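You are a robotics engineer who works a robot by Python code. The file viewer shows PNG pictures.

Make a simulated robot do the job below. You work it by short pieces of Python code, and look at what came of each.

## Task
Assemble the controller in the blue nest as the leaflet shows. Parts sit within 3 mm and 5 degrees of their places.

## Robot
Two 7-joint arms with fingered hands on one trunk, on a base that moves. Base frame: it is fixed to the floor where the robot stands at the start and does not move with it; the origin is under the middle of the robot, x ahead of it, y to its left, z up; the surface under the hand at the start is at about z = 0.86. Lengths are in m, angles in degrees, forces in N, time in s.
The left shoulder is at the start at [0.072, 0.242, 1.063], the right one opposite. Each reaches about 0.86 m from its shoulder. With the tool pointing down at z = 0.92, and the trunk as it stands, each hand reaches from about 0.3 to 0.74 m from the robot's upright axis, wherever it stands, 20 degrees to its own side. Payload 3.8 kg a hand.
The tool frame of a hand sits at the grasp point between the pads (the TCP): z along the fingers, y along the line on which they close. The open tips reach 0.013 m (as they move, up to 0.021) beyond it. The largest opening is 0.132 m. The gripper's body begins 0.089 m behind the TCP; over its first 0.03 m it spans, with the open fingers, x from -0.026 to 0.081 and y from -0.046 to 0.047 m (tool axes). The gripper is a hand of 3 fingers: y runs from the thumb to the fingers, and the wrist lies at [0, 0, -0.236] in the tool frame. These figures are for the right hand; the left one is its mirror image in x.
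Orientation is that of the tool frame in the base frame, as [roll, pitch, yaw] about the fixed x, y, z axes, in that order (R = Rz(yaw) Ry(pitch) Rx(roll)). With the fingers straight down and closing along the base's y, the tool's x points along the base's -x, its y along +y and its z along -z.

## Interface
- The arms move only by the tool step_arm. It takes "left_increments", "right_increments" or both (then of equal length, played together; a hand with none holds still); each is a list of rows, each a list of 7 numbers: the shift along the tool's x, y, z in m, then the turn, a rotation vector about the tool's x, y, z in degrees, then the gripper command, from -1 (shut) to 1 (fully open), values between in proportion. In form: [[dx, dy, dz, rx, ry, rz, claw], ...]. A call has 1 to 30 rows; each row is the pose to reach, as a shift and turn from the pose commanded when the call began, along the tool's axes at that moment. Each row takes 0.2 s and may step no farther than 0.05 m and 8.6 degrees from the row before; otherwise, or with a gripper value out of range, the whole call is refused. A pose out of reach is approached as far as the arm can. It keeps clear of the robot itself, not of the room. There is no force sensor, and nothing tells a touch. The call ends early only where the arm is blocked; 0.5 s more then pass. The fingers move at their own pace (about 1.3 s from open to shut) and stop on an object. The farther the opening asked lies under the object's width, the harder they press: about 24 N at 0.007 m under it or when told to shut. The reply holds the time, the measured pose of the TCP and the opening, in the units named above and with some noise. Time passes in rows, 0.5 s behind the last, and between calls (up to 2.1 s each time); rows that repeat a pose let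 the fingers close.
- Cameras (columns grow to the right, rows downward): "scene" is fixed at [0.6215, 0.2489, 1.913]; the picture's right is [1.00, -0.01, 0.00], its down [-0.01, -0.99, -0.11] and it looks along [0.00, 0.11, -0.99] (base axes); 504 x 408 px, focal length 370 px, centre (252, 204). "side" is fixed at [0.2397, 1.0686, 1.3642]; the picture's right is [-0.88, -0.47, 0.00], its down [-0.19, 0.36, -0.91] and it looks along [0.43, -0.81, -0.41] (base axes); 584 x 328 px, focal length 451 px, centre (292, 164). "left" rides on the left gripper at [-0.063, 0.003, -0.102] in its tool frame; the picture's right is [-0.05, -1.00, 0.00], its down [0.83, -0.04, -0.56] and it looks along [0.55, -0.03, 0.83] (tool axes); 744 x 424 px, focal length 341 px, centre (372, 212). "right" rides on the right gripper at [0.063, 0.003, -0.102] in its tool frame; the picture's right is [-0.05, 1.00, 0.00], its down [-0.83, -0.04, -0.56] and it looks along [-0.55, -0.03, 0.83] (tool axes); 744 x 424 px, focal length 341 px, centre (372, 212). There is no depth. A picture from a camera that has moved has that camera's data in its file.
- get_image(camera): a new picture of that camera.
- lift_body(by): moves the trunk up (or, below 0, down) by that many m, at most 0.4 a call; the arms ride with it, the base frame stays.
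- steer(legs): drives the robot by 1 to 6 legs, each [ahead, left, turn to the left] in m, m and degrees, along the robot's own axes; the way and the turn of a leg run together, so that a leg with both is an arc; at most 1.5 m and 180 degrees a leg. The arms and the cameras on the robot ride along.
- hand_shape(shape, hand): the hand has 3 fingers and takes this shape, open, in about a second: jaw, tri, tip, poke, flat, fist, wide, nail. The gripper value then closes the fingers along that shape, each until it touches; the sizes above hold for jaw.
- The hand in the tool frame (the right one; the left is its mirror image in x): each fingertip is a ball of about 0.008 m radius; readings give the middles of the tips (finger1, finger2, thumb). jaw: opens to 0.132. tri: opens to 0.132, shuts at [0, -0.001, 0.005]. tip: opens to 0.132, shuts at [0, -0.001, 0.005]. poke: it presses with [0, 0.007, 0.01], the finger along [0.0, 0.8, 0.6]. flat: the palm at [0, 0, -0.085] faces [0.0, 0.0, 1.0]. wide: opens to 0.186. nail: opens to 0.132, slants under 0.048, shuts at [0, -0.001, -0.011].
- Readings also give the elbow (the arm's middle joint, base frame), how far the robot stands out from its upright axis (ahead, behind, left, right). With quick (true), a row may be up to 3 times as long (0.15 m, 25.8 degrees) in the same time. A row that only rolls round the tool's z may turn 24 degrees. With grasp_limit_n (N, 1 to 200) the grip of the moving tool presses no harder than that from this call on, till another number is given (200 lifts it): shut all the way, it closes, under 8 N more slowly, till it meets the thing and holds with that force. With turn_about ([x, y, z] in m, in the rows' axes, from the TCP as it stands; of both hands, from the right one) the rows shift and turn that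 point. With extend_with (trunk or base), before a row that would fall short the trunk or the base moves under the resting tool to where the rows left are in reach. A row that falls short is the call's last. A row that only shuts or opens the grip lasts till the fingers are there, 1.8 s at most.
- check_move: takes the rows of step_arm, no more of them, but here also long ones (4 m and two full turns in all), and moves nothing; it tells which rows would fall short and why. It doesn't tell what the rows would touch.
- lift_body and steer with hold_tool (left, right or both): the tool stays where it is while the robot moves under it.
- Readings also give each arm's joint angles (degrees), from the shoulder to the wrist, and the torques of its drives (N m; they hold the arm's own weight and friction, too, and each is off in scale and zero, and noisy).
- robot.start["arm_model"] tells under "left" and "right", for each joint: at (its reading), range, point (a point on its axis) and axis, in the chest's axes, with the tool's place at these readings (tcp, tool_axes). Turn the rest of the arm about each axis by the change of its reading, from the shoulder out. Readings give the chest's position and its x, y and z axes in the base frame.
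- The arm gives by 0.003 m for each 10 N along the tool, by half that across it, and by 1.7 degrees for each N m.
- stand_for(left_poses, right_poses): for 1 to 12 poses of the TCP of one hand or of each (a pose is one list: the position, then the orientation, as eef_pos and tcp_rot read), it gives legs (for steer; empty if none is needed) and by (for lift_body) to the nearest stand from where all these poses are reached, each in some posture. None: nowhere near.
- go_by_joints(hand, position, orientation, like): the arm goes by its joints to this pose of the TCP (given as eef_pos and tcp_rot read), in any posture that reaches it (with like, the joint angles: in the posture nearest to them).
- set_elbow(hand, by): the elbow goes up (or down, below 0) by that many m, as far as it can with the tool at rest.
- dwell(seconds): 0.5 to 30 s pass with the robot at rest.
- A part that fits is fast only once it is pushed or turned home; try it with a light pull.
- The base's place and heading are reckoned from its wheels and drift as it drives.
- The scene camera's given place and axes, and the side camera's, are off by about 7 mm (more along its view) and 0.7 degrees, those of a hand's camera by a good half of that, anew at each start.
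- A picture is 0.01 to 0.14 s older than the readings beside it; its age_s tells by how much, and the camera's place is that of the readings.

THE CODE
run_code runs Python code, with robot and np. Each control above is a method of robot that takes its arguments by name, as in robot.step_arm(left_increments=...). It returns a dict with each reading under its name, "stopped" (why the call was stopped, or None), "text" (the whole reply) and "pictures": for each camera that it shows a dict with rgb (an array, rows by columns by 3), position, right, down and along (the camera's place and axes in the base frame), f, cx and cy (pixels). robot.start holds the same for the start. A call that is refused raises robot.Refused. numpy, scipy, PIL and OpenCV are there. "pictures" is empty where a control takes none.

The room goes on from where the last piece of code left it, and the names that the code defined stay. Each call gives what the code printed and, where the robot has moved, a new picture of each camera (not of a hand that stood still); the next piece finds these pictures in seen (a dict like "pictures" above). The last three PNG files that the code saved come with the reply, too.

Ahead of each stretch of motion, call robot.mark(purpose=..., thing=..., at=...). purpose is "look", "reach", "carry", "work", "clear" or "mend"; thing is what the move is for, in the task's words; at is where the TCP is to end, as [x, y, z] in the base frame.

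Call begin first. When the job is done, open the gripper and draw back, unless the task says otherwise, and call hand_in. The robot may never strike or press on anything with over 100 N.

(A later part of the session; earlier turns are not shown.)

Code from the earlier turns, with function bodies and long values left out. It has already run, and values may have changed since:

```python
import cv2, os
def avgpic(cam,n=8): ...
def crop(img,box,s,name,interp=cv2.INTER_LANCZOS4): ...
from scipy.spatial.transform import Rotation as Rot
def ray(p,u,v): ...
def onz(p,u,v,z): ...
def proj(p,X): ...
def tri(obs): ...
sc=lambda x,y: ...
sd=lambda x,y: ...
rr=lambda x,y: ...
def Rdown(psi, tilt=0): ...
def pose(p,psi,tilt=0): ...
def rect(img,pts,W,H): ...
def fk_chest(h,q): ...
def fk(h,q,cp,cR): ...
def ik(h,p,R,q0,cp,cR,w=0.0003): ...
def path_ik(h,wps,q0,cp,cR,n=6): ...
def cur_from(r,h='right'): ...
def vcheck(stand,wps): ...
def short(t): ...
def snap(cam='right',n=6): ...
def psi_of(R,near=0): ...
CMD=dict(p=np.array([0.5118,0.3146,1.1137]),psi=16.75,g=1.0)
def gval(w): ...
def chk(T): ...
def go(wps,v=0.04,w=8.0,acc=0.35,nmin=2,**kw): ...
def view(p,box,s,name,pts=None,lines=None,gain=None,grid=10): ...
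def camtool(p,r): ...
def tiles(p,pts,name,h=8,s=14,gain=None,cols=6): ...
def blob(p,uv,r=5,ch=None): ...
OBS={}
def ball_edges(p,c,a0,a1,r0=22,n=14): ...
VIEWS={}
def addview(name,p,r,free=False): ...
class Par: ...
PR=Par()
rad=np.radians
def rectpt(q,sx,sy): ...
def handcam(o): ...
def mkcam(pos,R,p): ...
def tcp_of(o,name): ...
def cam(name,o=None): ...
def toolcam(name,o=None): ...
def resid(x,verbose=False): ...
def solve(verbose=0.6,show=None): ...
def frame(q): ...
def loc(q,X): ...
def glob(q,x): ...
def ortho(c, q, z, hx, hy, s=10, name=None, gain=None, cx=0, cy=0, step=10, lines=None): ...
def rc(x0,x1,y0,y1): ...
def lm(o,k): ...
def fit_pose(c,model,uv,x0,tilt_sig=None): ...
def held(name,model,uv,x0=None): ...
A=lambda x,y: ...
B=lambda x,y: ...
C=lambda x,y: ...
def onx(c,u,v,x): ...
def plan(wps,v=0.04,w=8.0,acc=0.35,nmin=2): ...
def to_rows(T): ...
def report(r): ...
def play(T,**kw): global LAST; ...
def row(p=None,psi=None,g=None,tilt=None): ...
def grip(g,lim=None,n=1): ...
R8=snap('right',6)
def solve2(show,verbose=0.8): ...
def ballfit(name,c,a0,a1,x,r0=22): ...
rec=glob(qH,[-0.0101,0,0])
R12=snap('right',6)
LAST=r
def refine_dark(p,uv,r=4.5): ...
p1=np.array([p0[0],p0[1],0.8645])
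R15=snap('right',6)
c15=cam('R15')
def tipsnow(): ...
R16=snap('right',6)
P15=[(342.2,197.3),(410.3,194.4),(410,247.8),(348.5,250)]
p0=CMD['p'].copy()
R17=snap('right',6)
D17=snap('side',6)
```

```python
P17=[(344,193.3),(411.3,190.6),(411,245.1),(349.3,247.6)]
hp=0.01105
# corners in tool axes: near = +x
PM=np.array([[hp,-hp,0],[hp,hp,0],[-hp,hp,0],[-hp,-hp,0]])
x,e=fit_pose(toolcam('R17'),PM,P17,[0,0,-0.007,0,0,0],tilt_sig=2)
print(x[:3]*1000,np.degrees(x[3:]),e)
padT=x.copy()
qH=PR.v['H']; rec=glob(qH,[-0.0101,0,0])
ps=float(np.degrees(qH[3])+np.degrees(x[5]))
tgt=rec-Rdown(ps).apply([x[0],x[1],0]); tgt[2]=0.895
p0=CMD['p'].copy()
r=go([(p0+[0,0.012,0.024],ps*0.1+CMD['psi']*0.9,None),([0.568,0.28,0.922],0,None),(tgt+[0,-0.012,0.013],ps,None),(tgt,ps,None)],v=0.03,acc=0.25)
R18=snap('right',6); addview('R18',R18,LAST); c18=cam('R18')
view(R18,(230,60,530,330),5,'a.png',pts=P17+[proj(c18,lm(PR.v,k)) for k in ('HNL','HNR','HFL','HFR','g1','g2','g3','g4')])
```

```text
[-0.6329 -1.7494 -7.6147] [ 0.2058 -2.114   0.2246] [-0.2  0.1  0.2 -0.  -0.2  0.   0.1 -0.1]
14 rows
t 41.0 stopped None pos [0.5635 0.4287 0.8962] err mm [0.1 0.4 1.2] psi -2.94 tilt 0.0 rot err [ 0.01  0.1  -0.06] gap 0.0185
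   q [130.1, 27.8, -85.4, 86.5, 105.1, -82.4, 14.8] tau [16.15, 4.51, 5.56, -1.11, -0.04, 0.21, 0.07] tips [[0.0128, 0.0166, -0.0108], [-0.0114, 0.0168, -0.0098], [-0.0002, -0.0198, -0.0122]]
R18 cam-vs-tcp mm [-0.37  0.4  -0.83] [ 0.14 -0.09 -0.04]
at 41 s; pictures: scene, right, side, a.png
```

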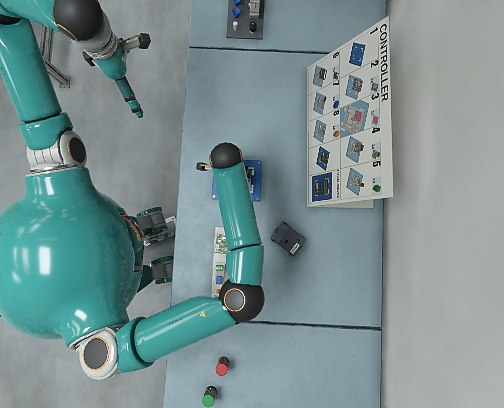

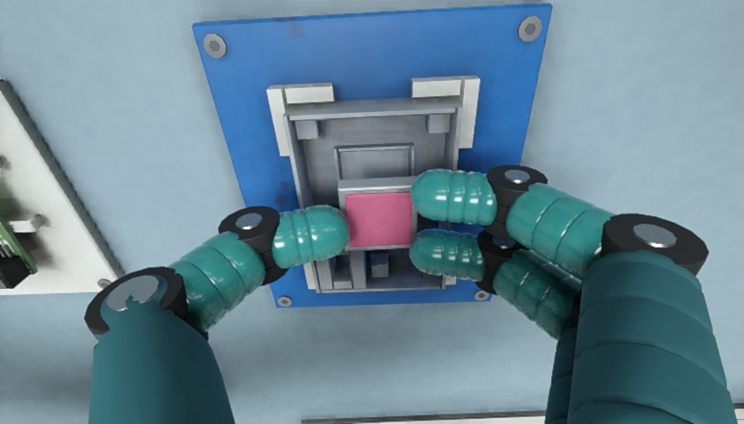

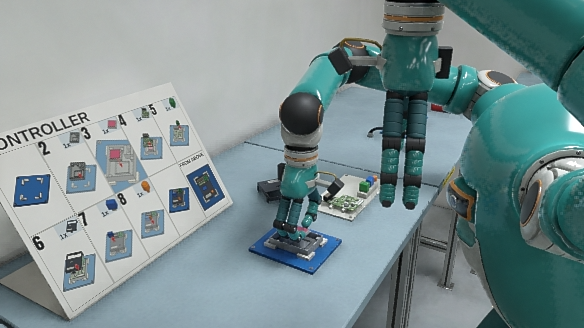

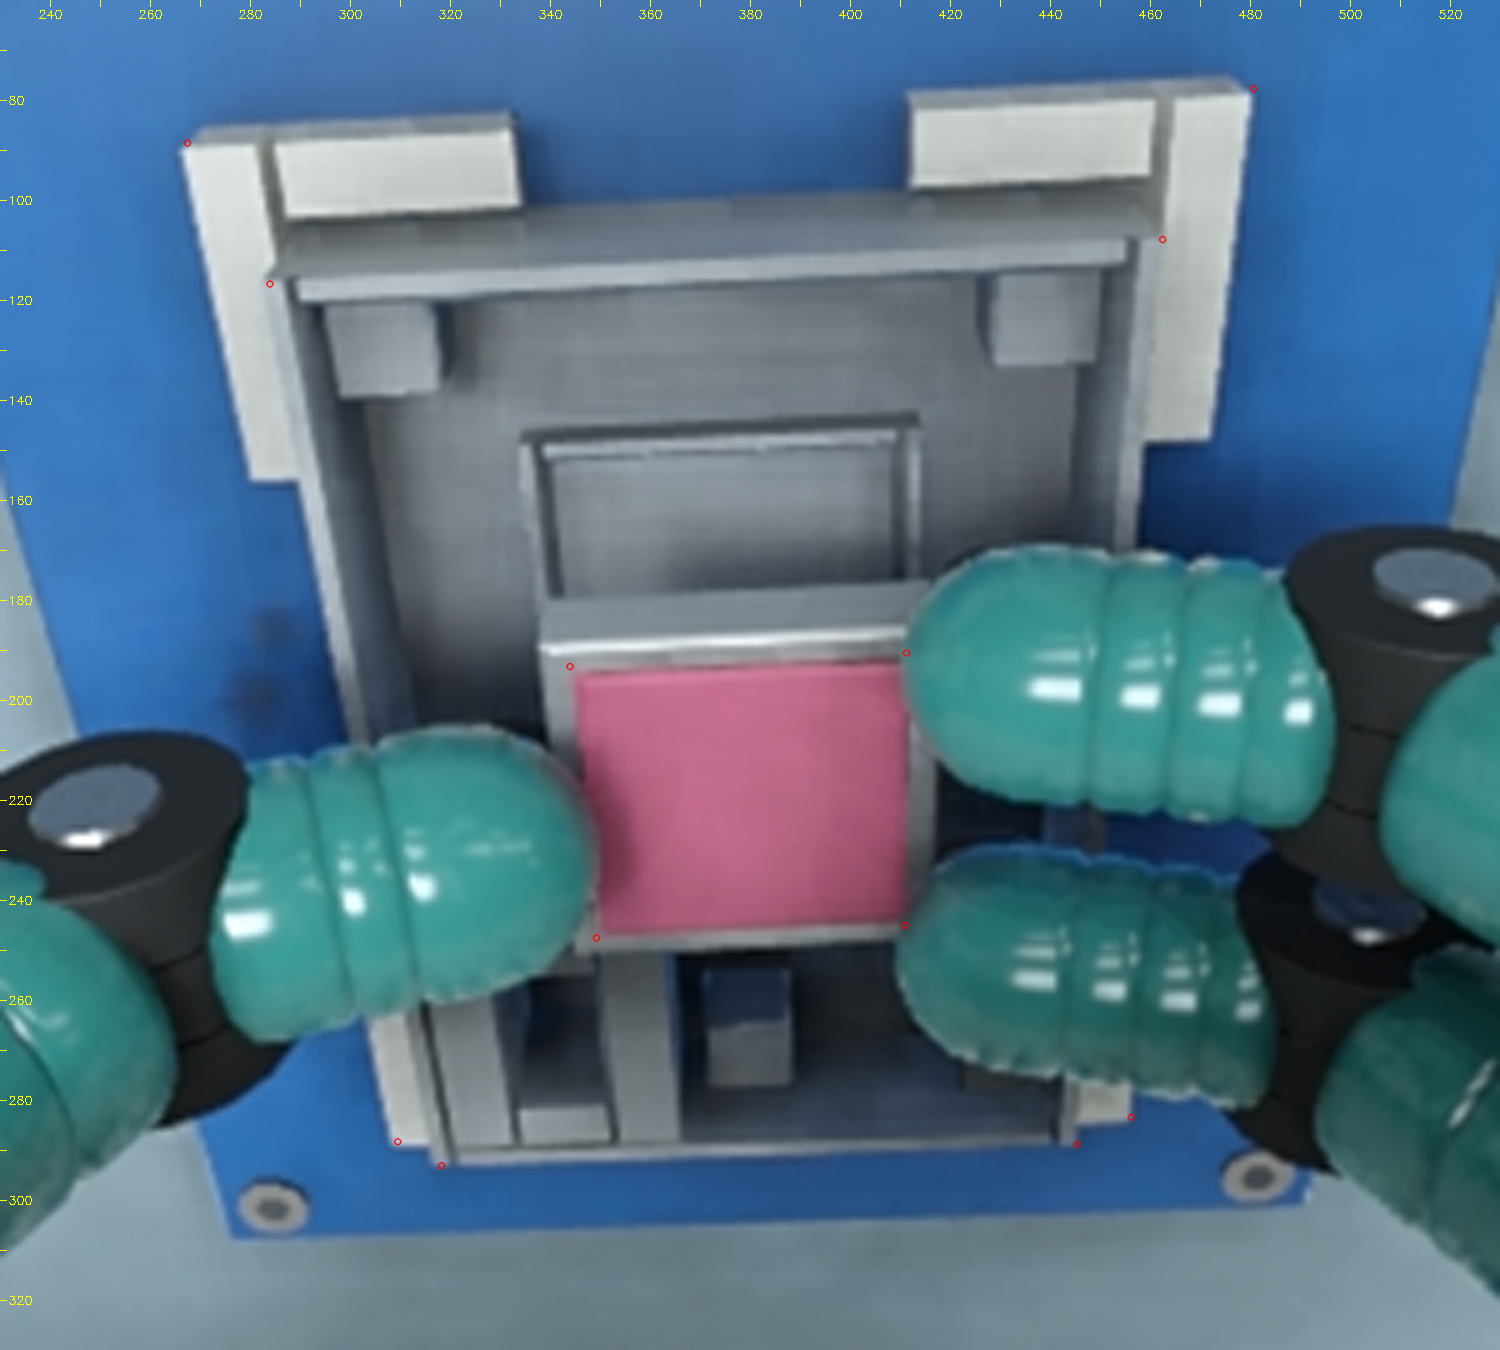

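```python
OBS['R18']={'n4':refine_dark(R18,(214,46),7),'n1':refine_dark(R18,(529.5,28.5),7),'n3':(284.7,301.9),'n2':(481.5,295.6),'g4':(266,89.8),'g1':(480.4,78.6),'g3':(308.4,289.5),'g2':(456.3,284.3),
  'HNR':(283.2,115.8),'HNL':(461.8,107),'HFR':(316.8,293),'HFL':(444.8,288.7)}
P18=[(344.7,194.6),(411.5,191.7),(411.3,244.3),(349.6,246.8)]
tiles(R18,{**OBS['R18'],**{'p%d'%i:p for i,p in enumerate(P18)}},'a.png',h=12,s=9)
solve2(['X','nest','H','dR18'])
c18=cam('R18'); qH=PR.v['H']
x,e=fit_pose(toolcam('R18'),PM,P18,[0,0,-0.007,0,0,0],tilt_sig=4); print('pad in tool',x[:3]*1000,np.degrees(x[3:]),e)
P,Rr=tcp_of(PR.v,'R18'); Xp=P+Rr.apply(x[:3]); print('tcp',P,'pad in H',loc(qH,Xp)*1000,'yaw',psi_of(Rr*Rot.from_rotvec(x[3:]))-np.degrees(qH[3]))
c8=cam('R8')
for k,(a,b) in dict(NR=((405.5+1,198),(333.6,148.8)),NL=((347,200.8),(414.2,145.6))).items():
    X,e=tri([(c8,*a),(c18,*b)]); print(k,loc(qH,X)*1000,e)
ortho(c18,qH,qH[2]-0.0098,25,25,20,'b.png',cx=-10,step=5,lines=[rc(-23.1,2.9,-13,13)])
view(R18,(325,165,435,265),12,'c.png',pts=P18)
```

```text
R1 g4 [0.62 0.85]
R1 pFL [-0.33 -0.9 ]
R0 pFL [-0.88 -0.42]
R5 n2 [-0.32 -0.94]
R8 HFR [ 0.97 -0.  ]
cost 190.71402406298472 351
X [ 2.76 -3.09 -1.75  5.67 -3.79  0.15] +- [0.23 0.23 0.43 1.14 1.16 1.23]
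nest [574.25 426.3  870.91 -56.6   63.18  53.14] +- [0.19 0.2  0.49 1.47 0.12 0.1 ]
H [573.75 425.84 885.51 -56.7   42.27  29.92] +- [0.21 0.21 0.49 1.91 0.1  0.08]
dR18 [-0.05  0.14 -0.52  0.68 -0.52  0.44] +- [0.29 0.28 0.21 1.41 1.26 0.95]

pad in tool [-1.233  -1.574  -6.9007] [0.4028 0.1586 0.2632] [-0.3 -0.   0.3 -0.1 -0.5  0.1  0.5  0. ]
tcp [0.5633 0.429  0.8953] pad in H [-9.3974  1.0285 16.6552] yaw -0.011778879741403347
NR [-25.605  -15.4695  -9.7471] [array([0.2, 0. ]), array([ 0.3, -0. ])]
NL [-25.4927  15.5639  -9.5605] [array([ 0.3, -0. ]), array([0.4, 0. ])]
at 41 s; pictures: a.png, b.png, c.png
```

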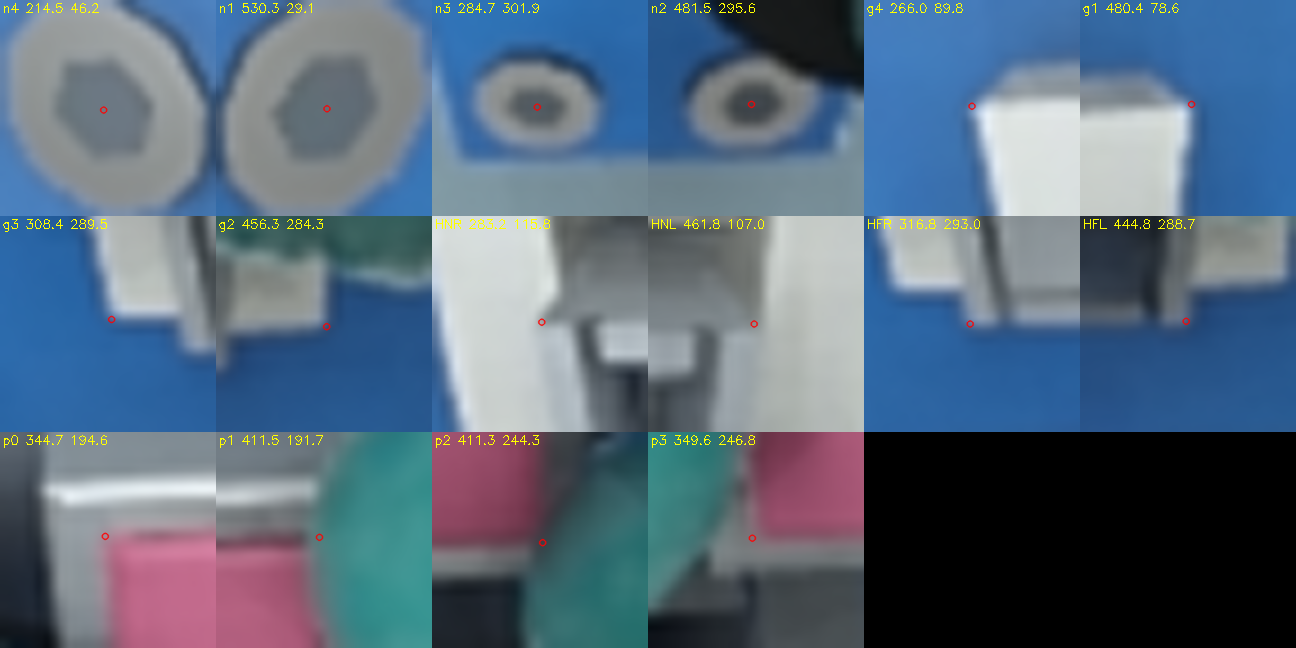

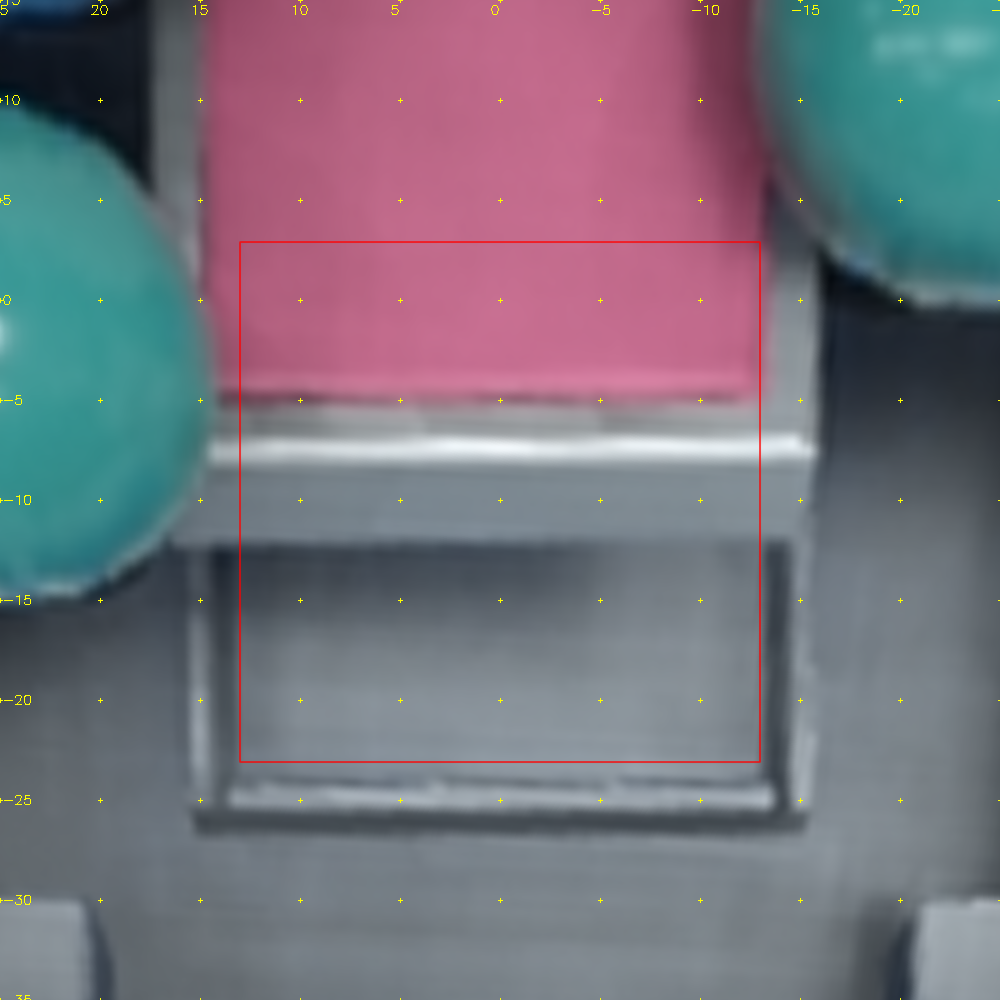

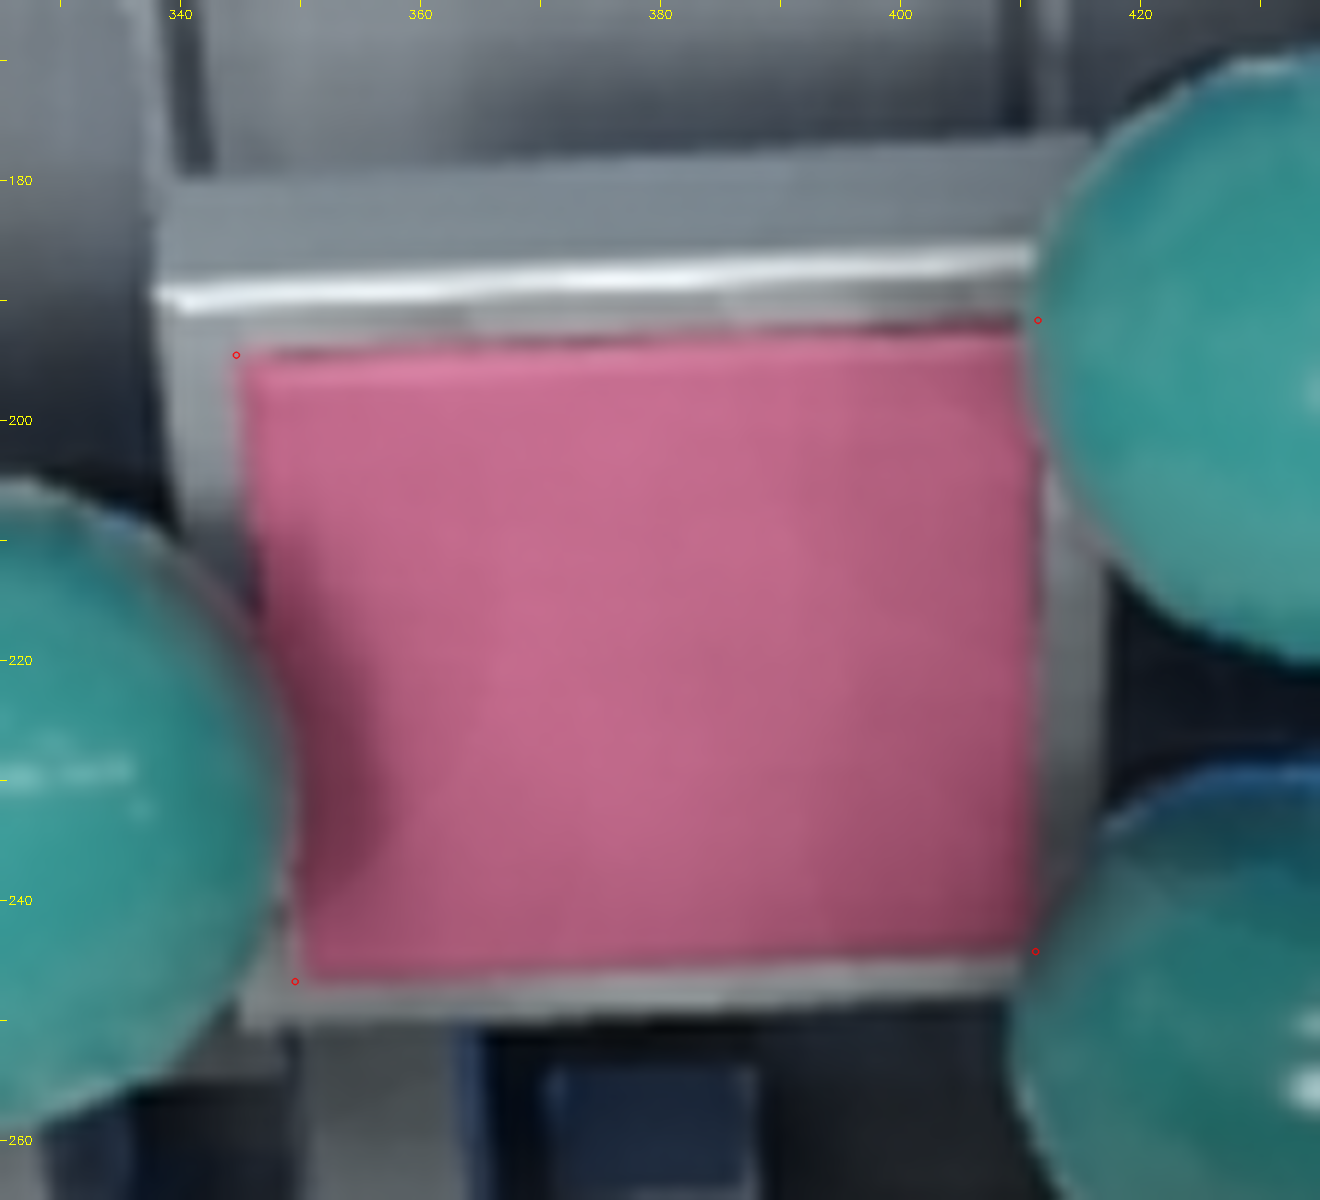

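```python
tc=toolcam('R18')
a=onx(tc,516.5,176,0.0217); b=onx(tc,249,220.3,0.0097)
print('DIP finger',a*1000,'thumb',b*1000)
for nm,dip,tip in (('f',a,np.array([0.0167,-0.0108])),('t',b,np.array([-0.0196,-0.0122]))):
    v=dip[1:]-tip; L=np.linalg.norm(v); sl=np.degrees(np.arctan2(abs(v[0]),-v[1])); 
    wall=(0.028 if nm=='f' else -0.028)-0.0016
    for op in (0,0.003):
        s=abs(wall-tip[0])-op
        print(nm,'len',L,'slant',sl,'underside z at wall',1000*(tip[1]-s/np.tan(rad(sl))+0.0081/np.sin(rad(sl))),'knuckle bottom',1000*(dip[2]+0.0097))
```

```text
DIP finger [ 21.7     36.1732 -21.4814] thumb [  9.7    -40.4933 -19.5527]
f len 0.022210260632209655 slant 61.25440007324259 underside z at wall -6.882111884008675 knuckle bottom -11.781390494897778
f len 0.022210260632209655 slant 61.25440007324259 underside z at wall -5.236555241359147 knuckle bottom -11.781390494897778
t len 0.02214926746718225 slant 70.61217746017006 underside z at wall -7.132229678487482 knuckle bottom -9.852685333555474
t len 0.02214926746718225 slant 70.61217746017006 underside z at wall -6.076479536643248 knuckle bottom -9.852685333555474
at 41 s; pictures: none, as the robot has not moved
```

```python
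p0=CMD['p'].copy(); d=Rot.from_euler('z',qH[3]).apply([0.0002,-0.0010,0])
r=play(np.array([row(p0+d*a+[0,0,b]) for a,b in [(0.5,-0.003),(1,-0.008),(1,-0.012),(1,-0.0143)]]))
R19=snap('right',6); addview('R19',R19,LAST); c19=cam('R19')
view(R19,(230,60,530,330),5,'a.png',pts=P18+[proj(c19,lm(PR.v,k)) for k in ('HNL','HNR','HFL','HFR','g1','g2','g3','g4')])
```

```text
t 42.1 stopped None pos [0.5624 0.4257 0.8824] err mm [-1.1 -1.6  1.7] psi -2.94 tilt 0.0 rot err [ 0.01  0.1  -0.06] gap 0.0185
   q [128.9, 27.7, -86.0, 87.4, 103.8, -81.3, 15.5] tau [16.1, 3.6, 5.67, -1.08, 0.0, 0.18, 0.05] tips [[0.0128, 0.0166, -0.0108], [-0.0114, 0.0168, -0.0098], [-0.0002, -0.0198, -0.0122]]
R19 cam-vs-tcp mm [-0.81  1.41 -0.86] [ 0.11 -0.06  0.02]
at 42 s; pictures: scene, right, side, a.png
```

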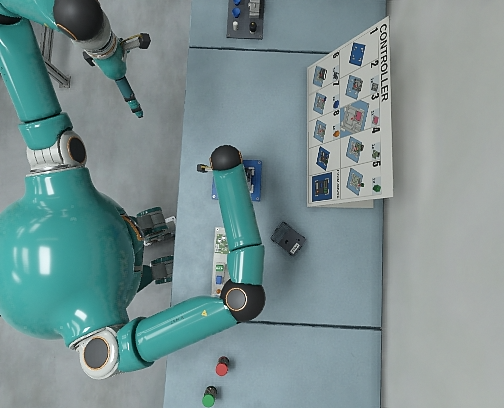

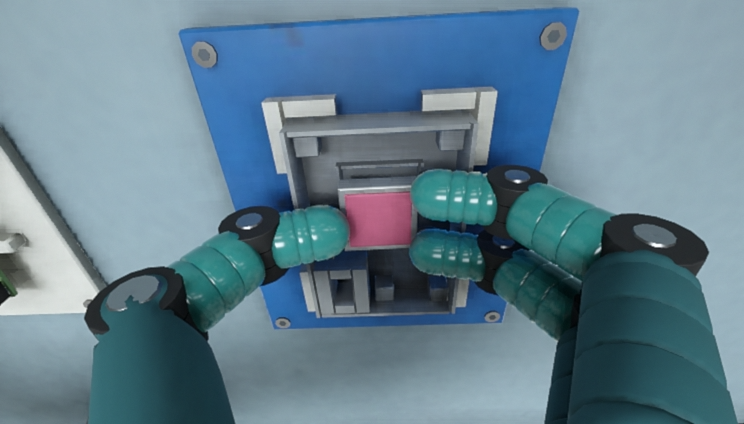

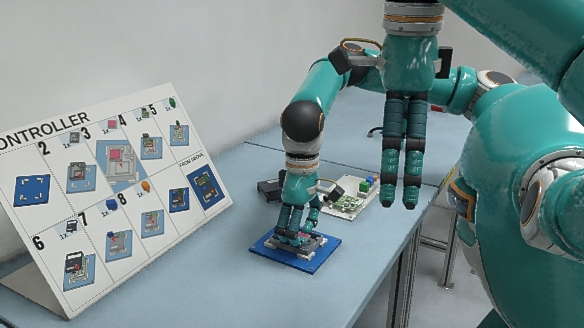

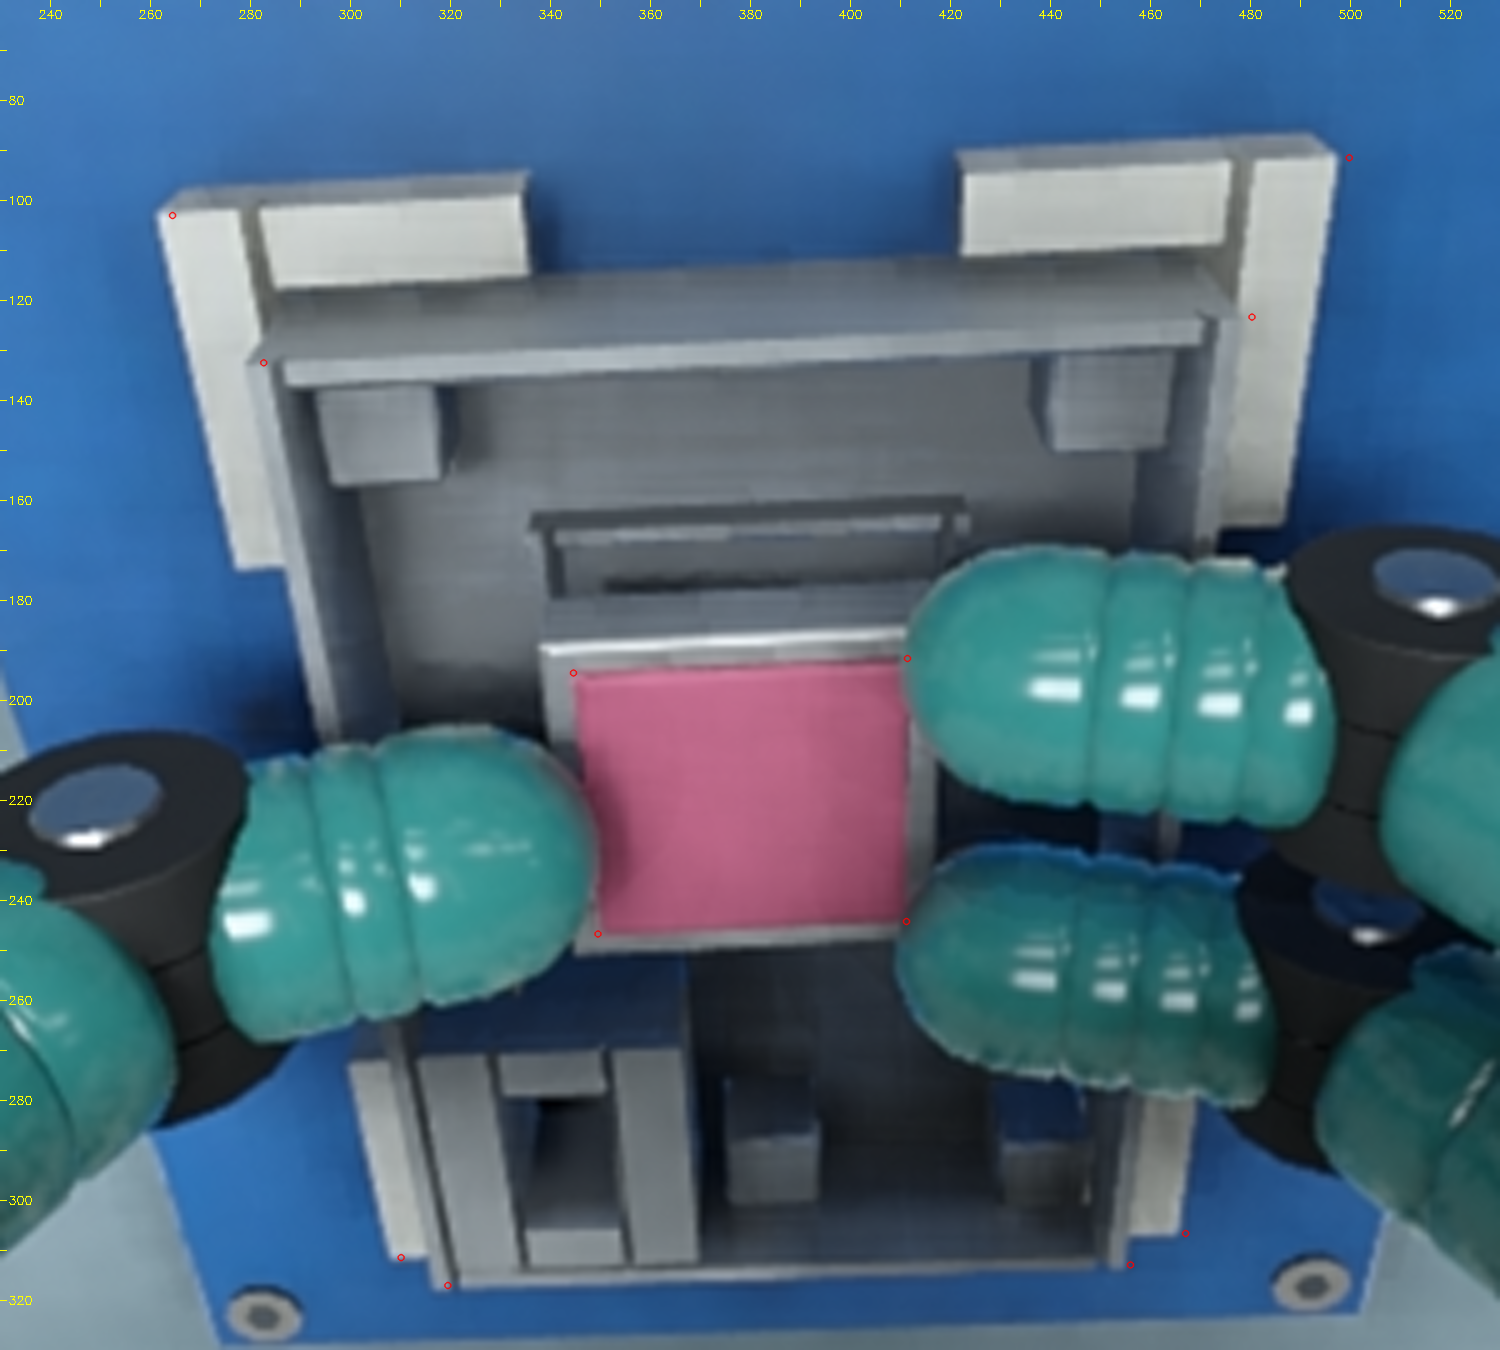

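```python
OBS['R19']={'n4':refine_dark(R19,(203.5,54.5),7),'n1':refine_dark(R19,(553.5,36),7),'n3':(282.8,323.6),'n2':(492.3,317.2),'g4':(261.4,102.3),'g1':(497.6,90.8),'g3':(308,311.9),'g2':(465.6,306.7),
  'HNR':(279.4,132),'HNL':(477.8,122.9),'HFR':(316.6,318),'HFL':(455,313.4)}
solve2(['X','H','dR19'])
qH=PR.v['H'];P,Rr=tcp_of(PR.v,'R19'); Xp=P+Rr.apply([-0.0003,-0.0016,-0.008]); print('tcp',P,CMD['p'],'pad in H',loc(qH,Xp)*1000,'yaw',psi_of(Rr)-0.25-np.degrees(qH[3]))
```

```text
R1 g4 [0.6  0.82]
R1 pFL [-0.32 -0.91]
R0 pFL [-0.86 -0.42]
R5 n2 [-0.36 -0.9 ]
R8 HFR [ 1.1  -0.05]
cost 209.60469034168833 375
X [ 2.66 -3.05 -1.65  5.76 -3.41 -0.05] +- [0.21 0.21 0.43 1.03 1.1  1.18]
H [573.67 425.67 885.6  -56.28  42.26  29.92] +- [0.19 0.19 0.47 1.69 0.09 0.07]
dR19 [ 0.28  0.6  -0.36  0.87  0.06  0.31] +- [0.25 0.25 0.19 1.34 1.14 0.88]

tcp [0.5623 0.427  0.8816] [0.5635 0.4273 0.8807] pad in H [-11.1414  -0.9228   4.0128] yaw 0.003491152730855429
at 42 s; pictures: none, as the robot has not moved
```

```python
def track(name,ref,keys,h=7):
    # carry landmark picks from view ref to view name by local patch matching
    cn,cr=cam(name),cam(ref); out={}
    A=cv2.cvtColor(VIEWS[ref]['p']['f32'],cv2.COLOR_RGB2GRAY);Bm=cv2.cvtColor(VIEWS[name]['p']['f32'],cv2.COLOR_RGB2GRAY)
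    for k in keys:
        X=lm(PR.v,k); u0=np.array(OBS[ref][k]); 
        d=0.002; 
        Jr=np.stack([(proj(cr,X+[d,0,0])-proj(cr,X-[d,0,0])),(proj(cr,X+[0,d,0])-proj(cr,X-[0,d,0]))],1)
        Jn=np.stack([(proj(cn,X+[d,0,0])-proj(cn,X-[d,0,0])),(proj(cn,X+[0,d,0])-proj(cn,X-[0,d,0]))],1)
        M=Jr@np.linalg.inv(Jn); u1=proj(cn,X); s=4
        g=np.arange(-h*s,h*s+1)/s; gx,gy=np.meshgrid(g,g)
        tpl=cv2.remap(A,(u0[0]-.5+M[0,0]*gx+M[0,1]*gy).astype(np.float32),(u0[1]-.5+M[1,0]*gx+M[1,1]*gy).astype(np.float32),cv2.INTER_CUBIC)
        g2=np.arange(-(h+7)*s,(h+7)*s+1)/s; gx,gy=np.meshgrid(g2,g2)
        win=cv2.remap(Bm,(u1[0]-.5+gx).astype(np.float32),(u1[1]-.5+gy).astype(np.float32),cv2.INTER_CUBIC)
        res=cv2.matchTemplate(win,tpl,cv2.TM_CCOEFF_NORMED); _,mx,_,l=cv2.minMaxLoc(res)
        if mx>0.85: out[k]=tuple(u1+np.array(l)/s-7)
        else: print('lost',k,round(mx,2))
    return out
p0=CMD['p'].copy(); d=Rot.from_euler('z',qH[3]).apply([0.0011,0.0008,-0.0005])
r=play(np.array([row(p0+d)]))
R20=snap('right',6); addview('R20',R20,LAST)
OBS['R20']=track('R20','R19',list(OBS['R19']))
solve2(['H','dR20'])
qH=PR.v['H'];P,Rr=tcp_of(PR.v,'R20'); Xp=P+Rr.apply([-0.0003,-0.0016,-0.008]); print('tcp',P,CMD['p'],'pad in H',loc(qH,Xp)*1000,'yaw',psi_of(Rr)-0.25-np.degrees(qH[3]))
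```

```text
t 42.5 stopped None pos [0.5622 0.4276 0.8819] err mm [-2.5 -0.4  1.7] psi -2.94 tilt 0.0 rot err [ 0.01  0.1  -0.06] gap 0.0185
   q [128.9, 27.6, -86.0, 87.0, 103.8, -81.4, 15.2] tau [15.94, 3.51, 5.74, -1.46, 0.04, 0.06, -0.01] tips [[0.0128, 0.0166, -0.0108], [-0.0114, 0.0168, -0.0098], [-0.0002, -0.0198, -0.0122]]
R20 cam-vs-tcp mm [ 0.09 -0.2   0.7 ] [ 0.25 -0.12 -0.04]
R1 pFL [-0.32 -0.92]
R0 pFL [-0.84 -0.43]
R5 n2 [-0.37 -0.89]
R8 HFR [ 1.15 -0.06]
R20 HFL [-0.93  0.04]
cost 237.93354158401928 399
H [573.55 425.58 885.61 -55.88  42.25  29.93] +- [0.18 0.18 0.47 1.6  0.09 0.07]
dR20 [ 0.94  0.39 -0.57  0.72  0.01  0.48] +- [0.24 0.22 0.18 1.31 1.1  0.85]

tcp [0.5632 0.4279 0.8817] [0.5647 0.428  0.8802] pad in H [-10.166    0.1041   4.0628] yaw -0.039955694039912615
at 43 s; pictures: scene, side
```

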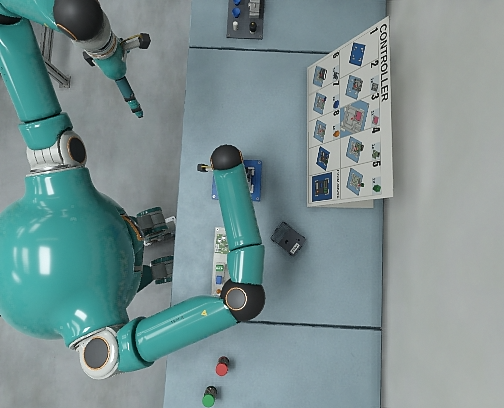

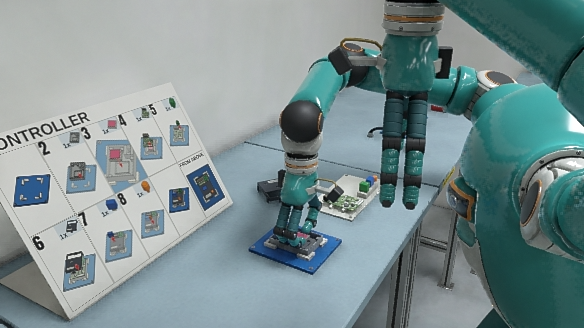

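```python
robot.mark(purpose="clear",thing="pink thermal pad",at=list(map(float,CMD['p']+[0,0,0.03])))
r=grip(gval(0.026))
R21=snap('right',6); addview('R21',R21,LAST); c21=cam('R21')
view(R21,(260,100,500,320),6,'a.png',lines=[proj(c21,glob(qH,np.array([[-0.01+a*0.011,b*0.011,-0.006] for a,b in [(-1,-1),(-1,1),(1,1),(1,-1),(-1,-1)]])))])
```

```text
t 43.5 stopped None pos [0.564  0.428  0.8807] err mm [-0.7 -0.   0.5] psi -2.94 tilt 0.0 rot err [ 0.1  -0.01 -0.06] gap 0.0241
   q [128.8, 27.6, -86.0, 86.9, 103.8, -81.4, 15.1] tau [16.27, 4.38, 5.7, -1.24, 0.05, 0.13, 0.03] tips [[0.0116, 0.0209, -0.0104], [-0.0122, 0.0215, -0.0098], [-0.0001, -0.0225, -0.012]]
R21 cam-vs-tcp mm [-0.49  0.78  0.95] [0.1  0.03 0.04]
at 44 s; pictures: scene, right, side, a.png
```

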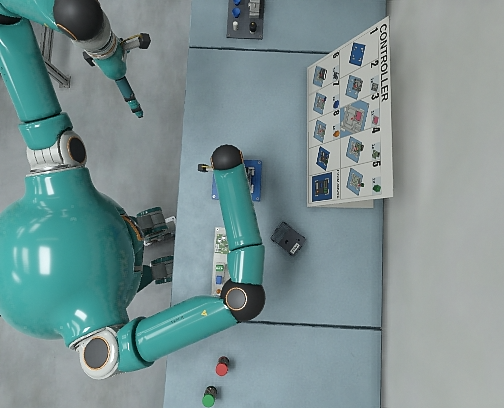

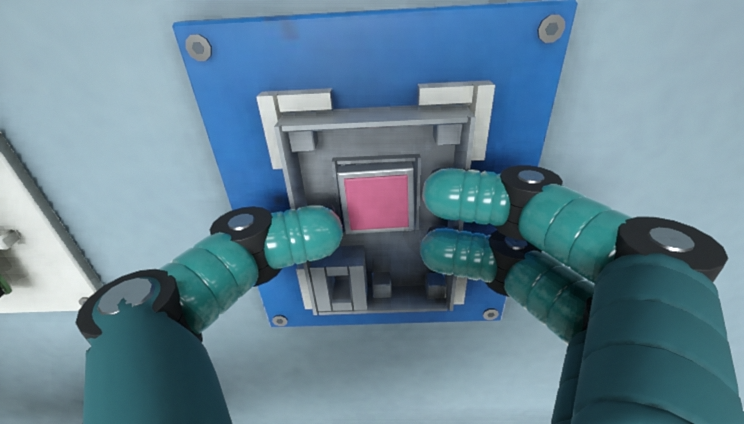

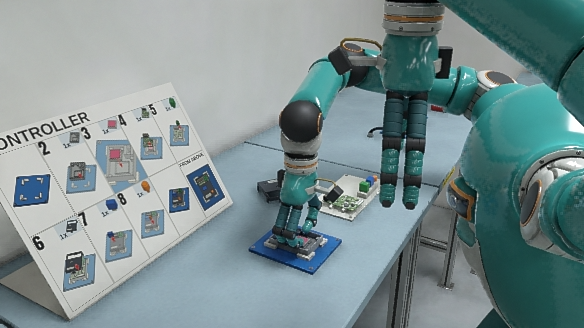

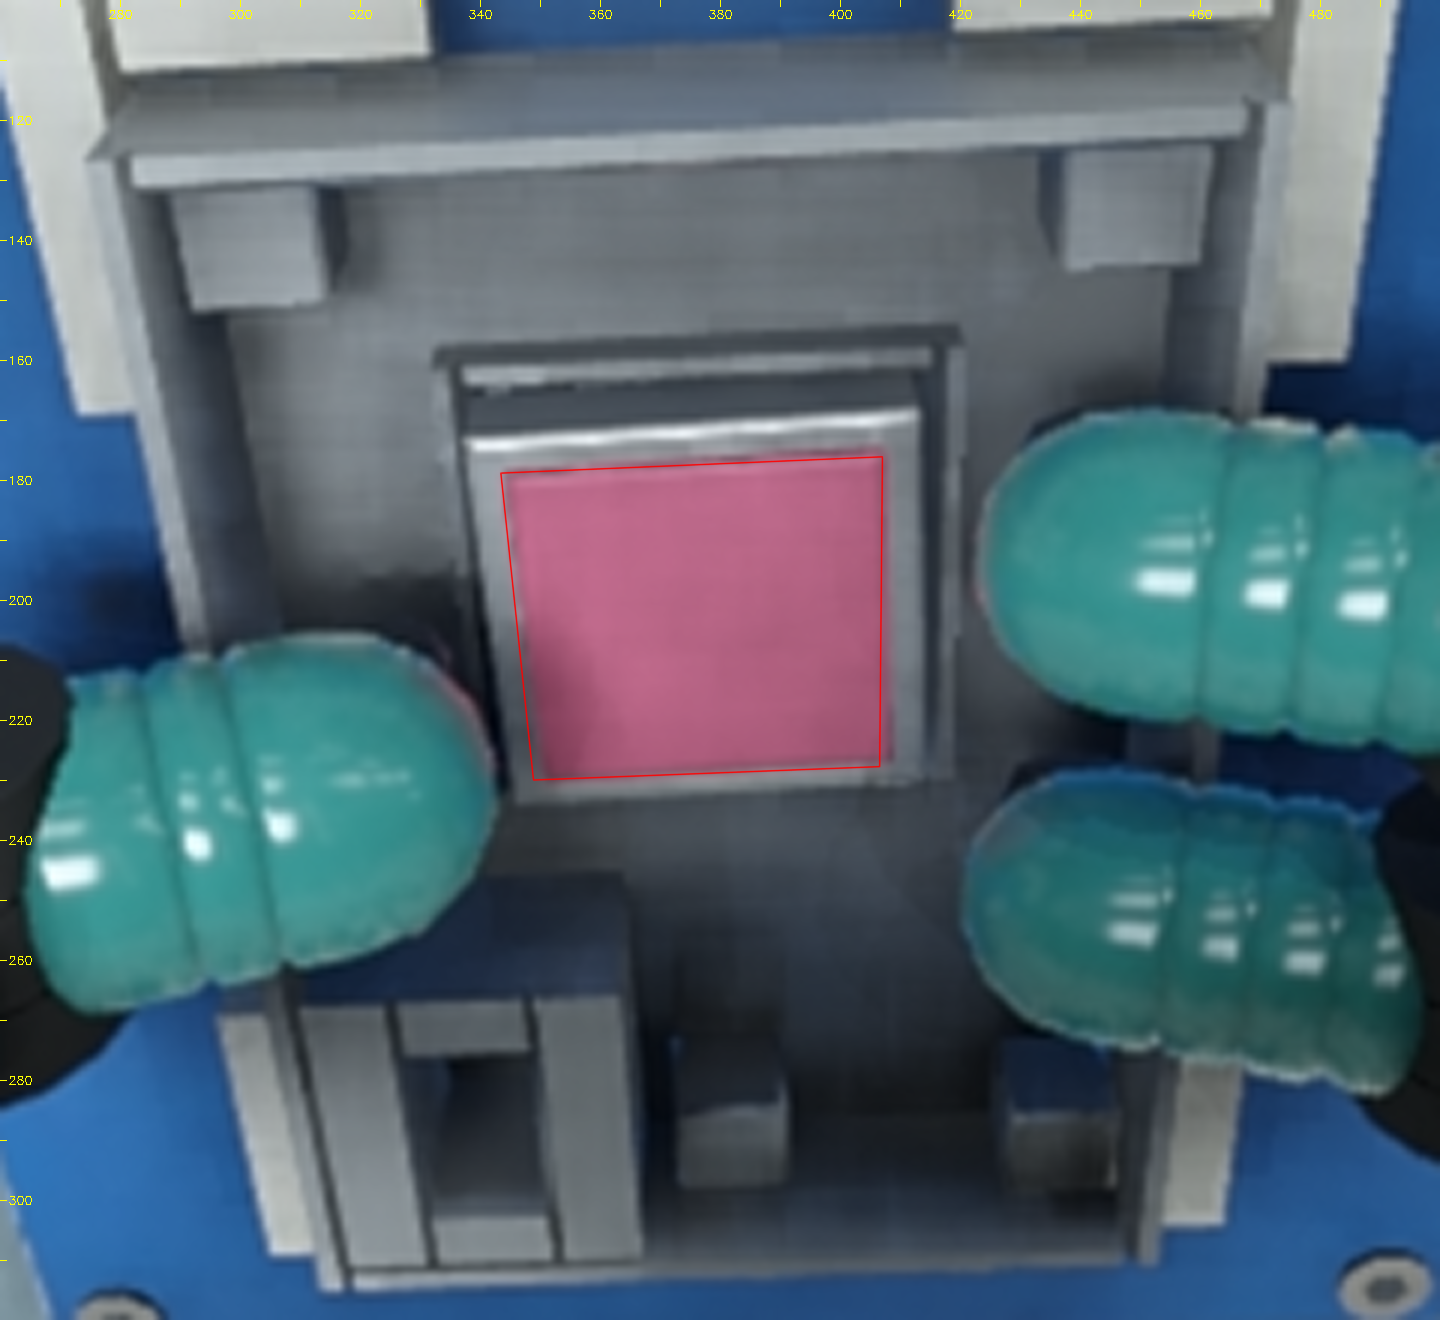

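```python
OBS['R21']=track('R21','R19',list(OBS['R19']))
OBS['R12']=track('R12','R10',['g_s1','g_s2','g_s3','bh1','bh2','bh3'])
OBS['R12']['t2']=(658.8,234.3)
view(R12,(555,0,744,245),6,'a.png',pts=list(OBS['R12'].values()))
view(R8,(620,80,744,240),7,'b.png')
view(R18,(0,140,130,300),7,'c.png')
```

```text
at 44 s; pictures: a.png, b.png, c.png
```

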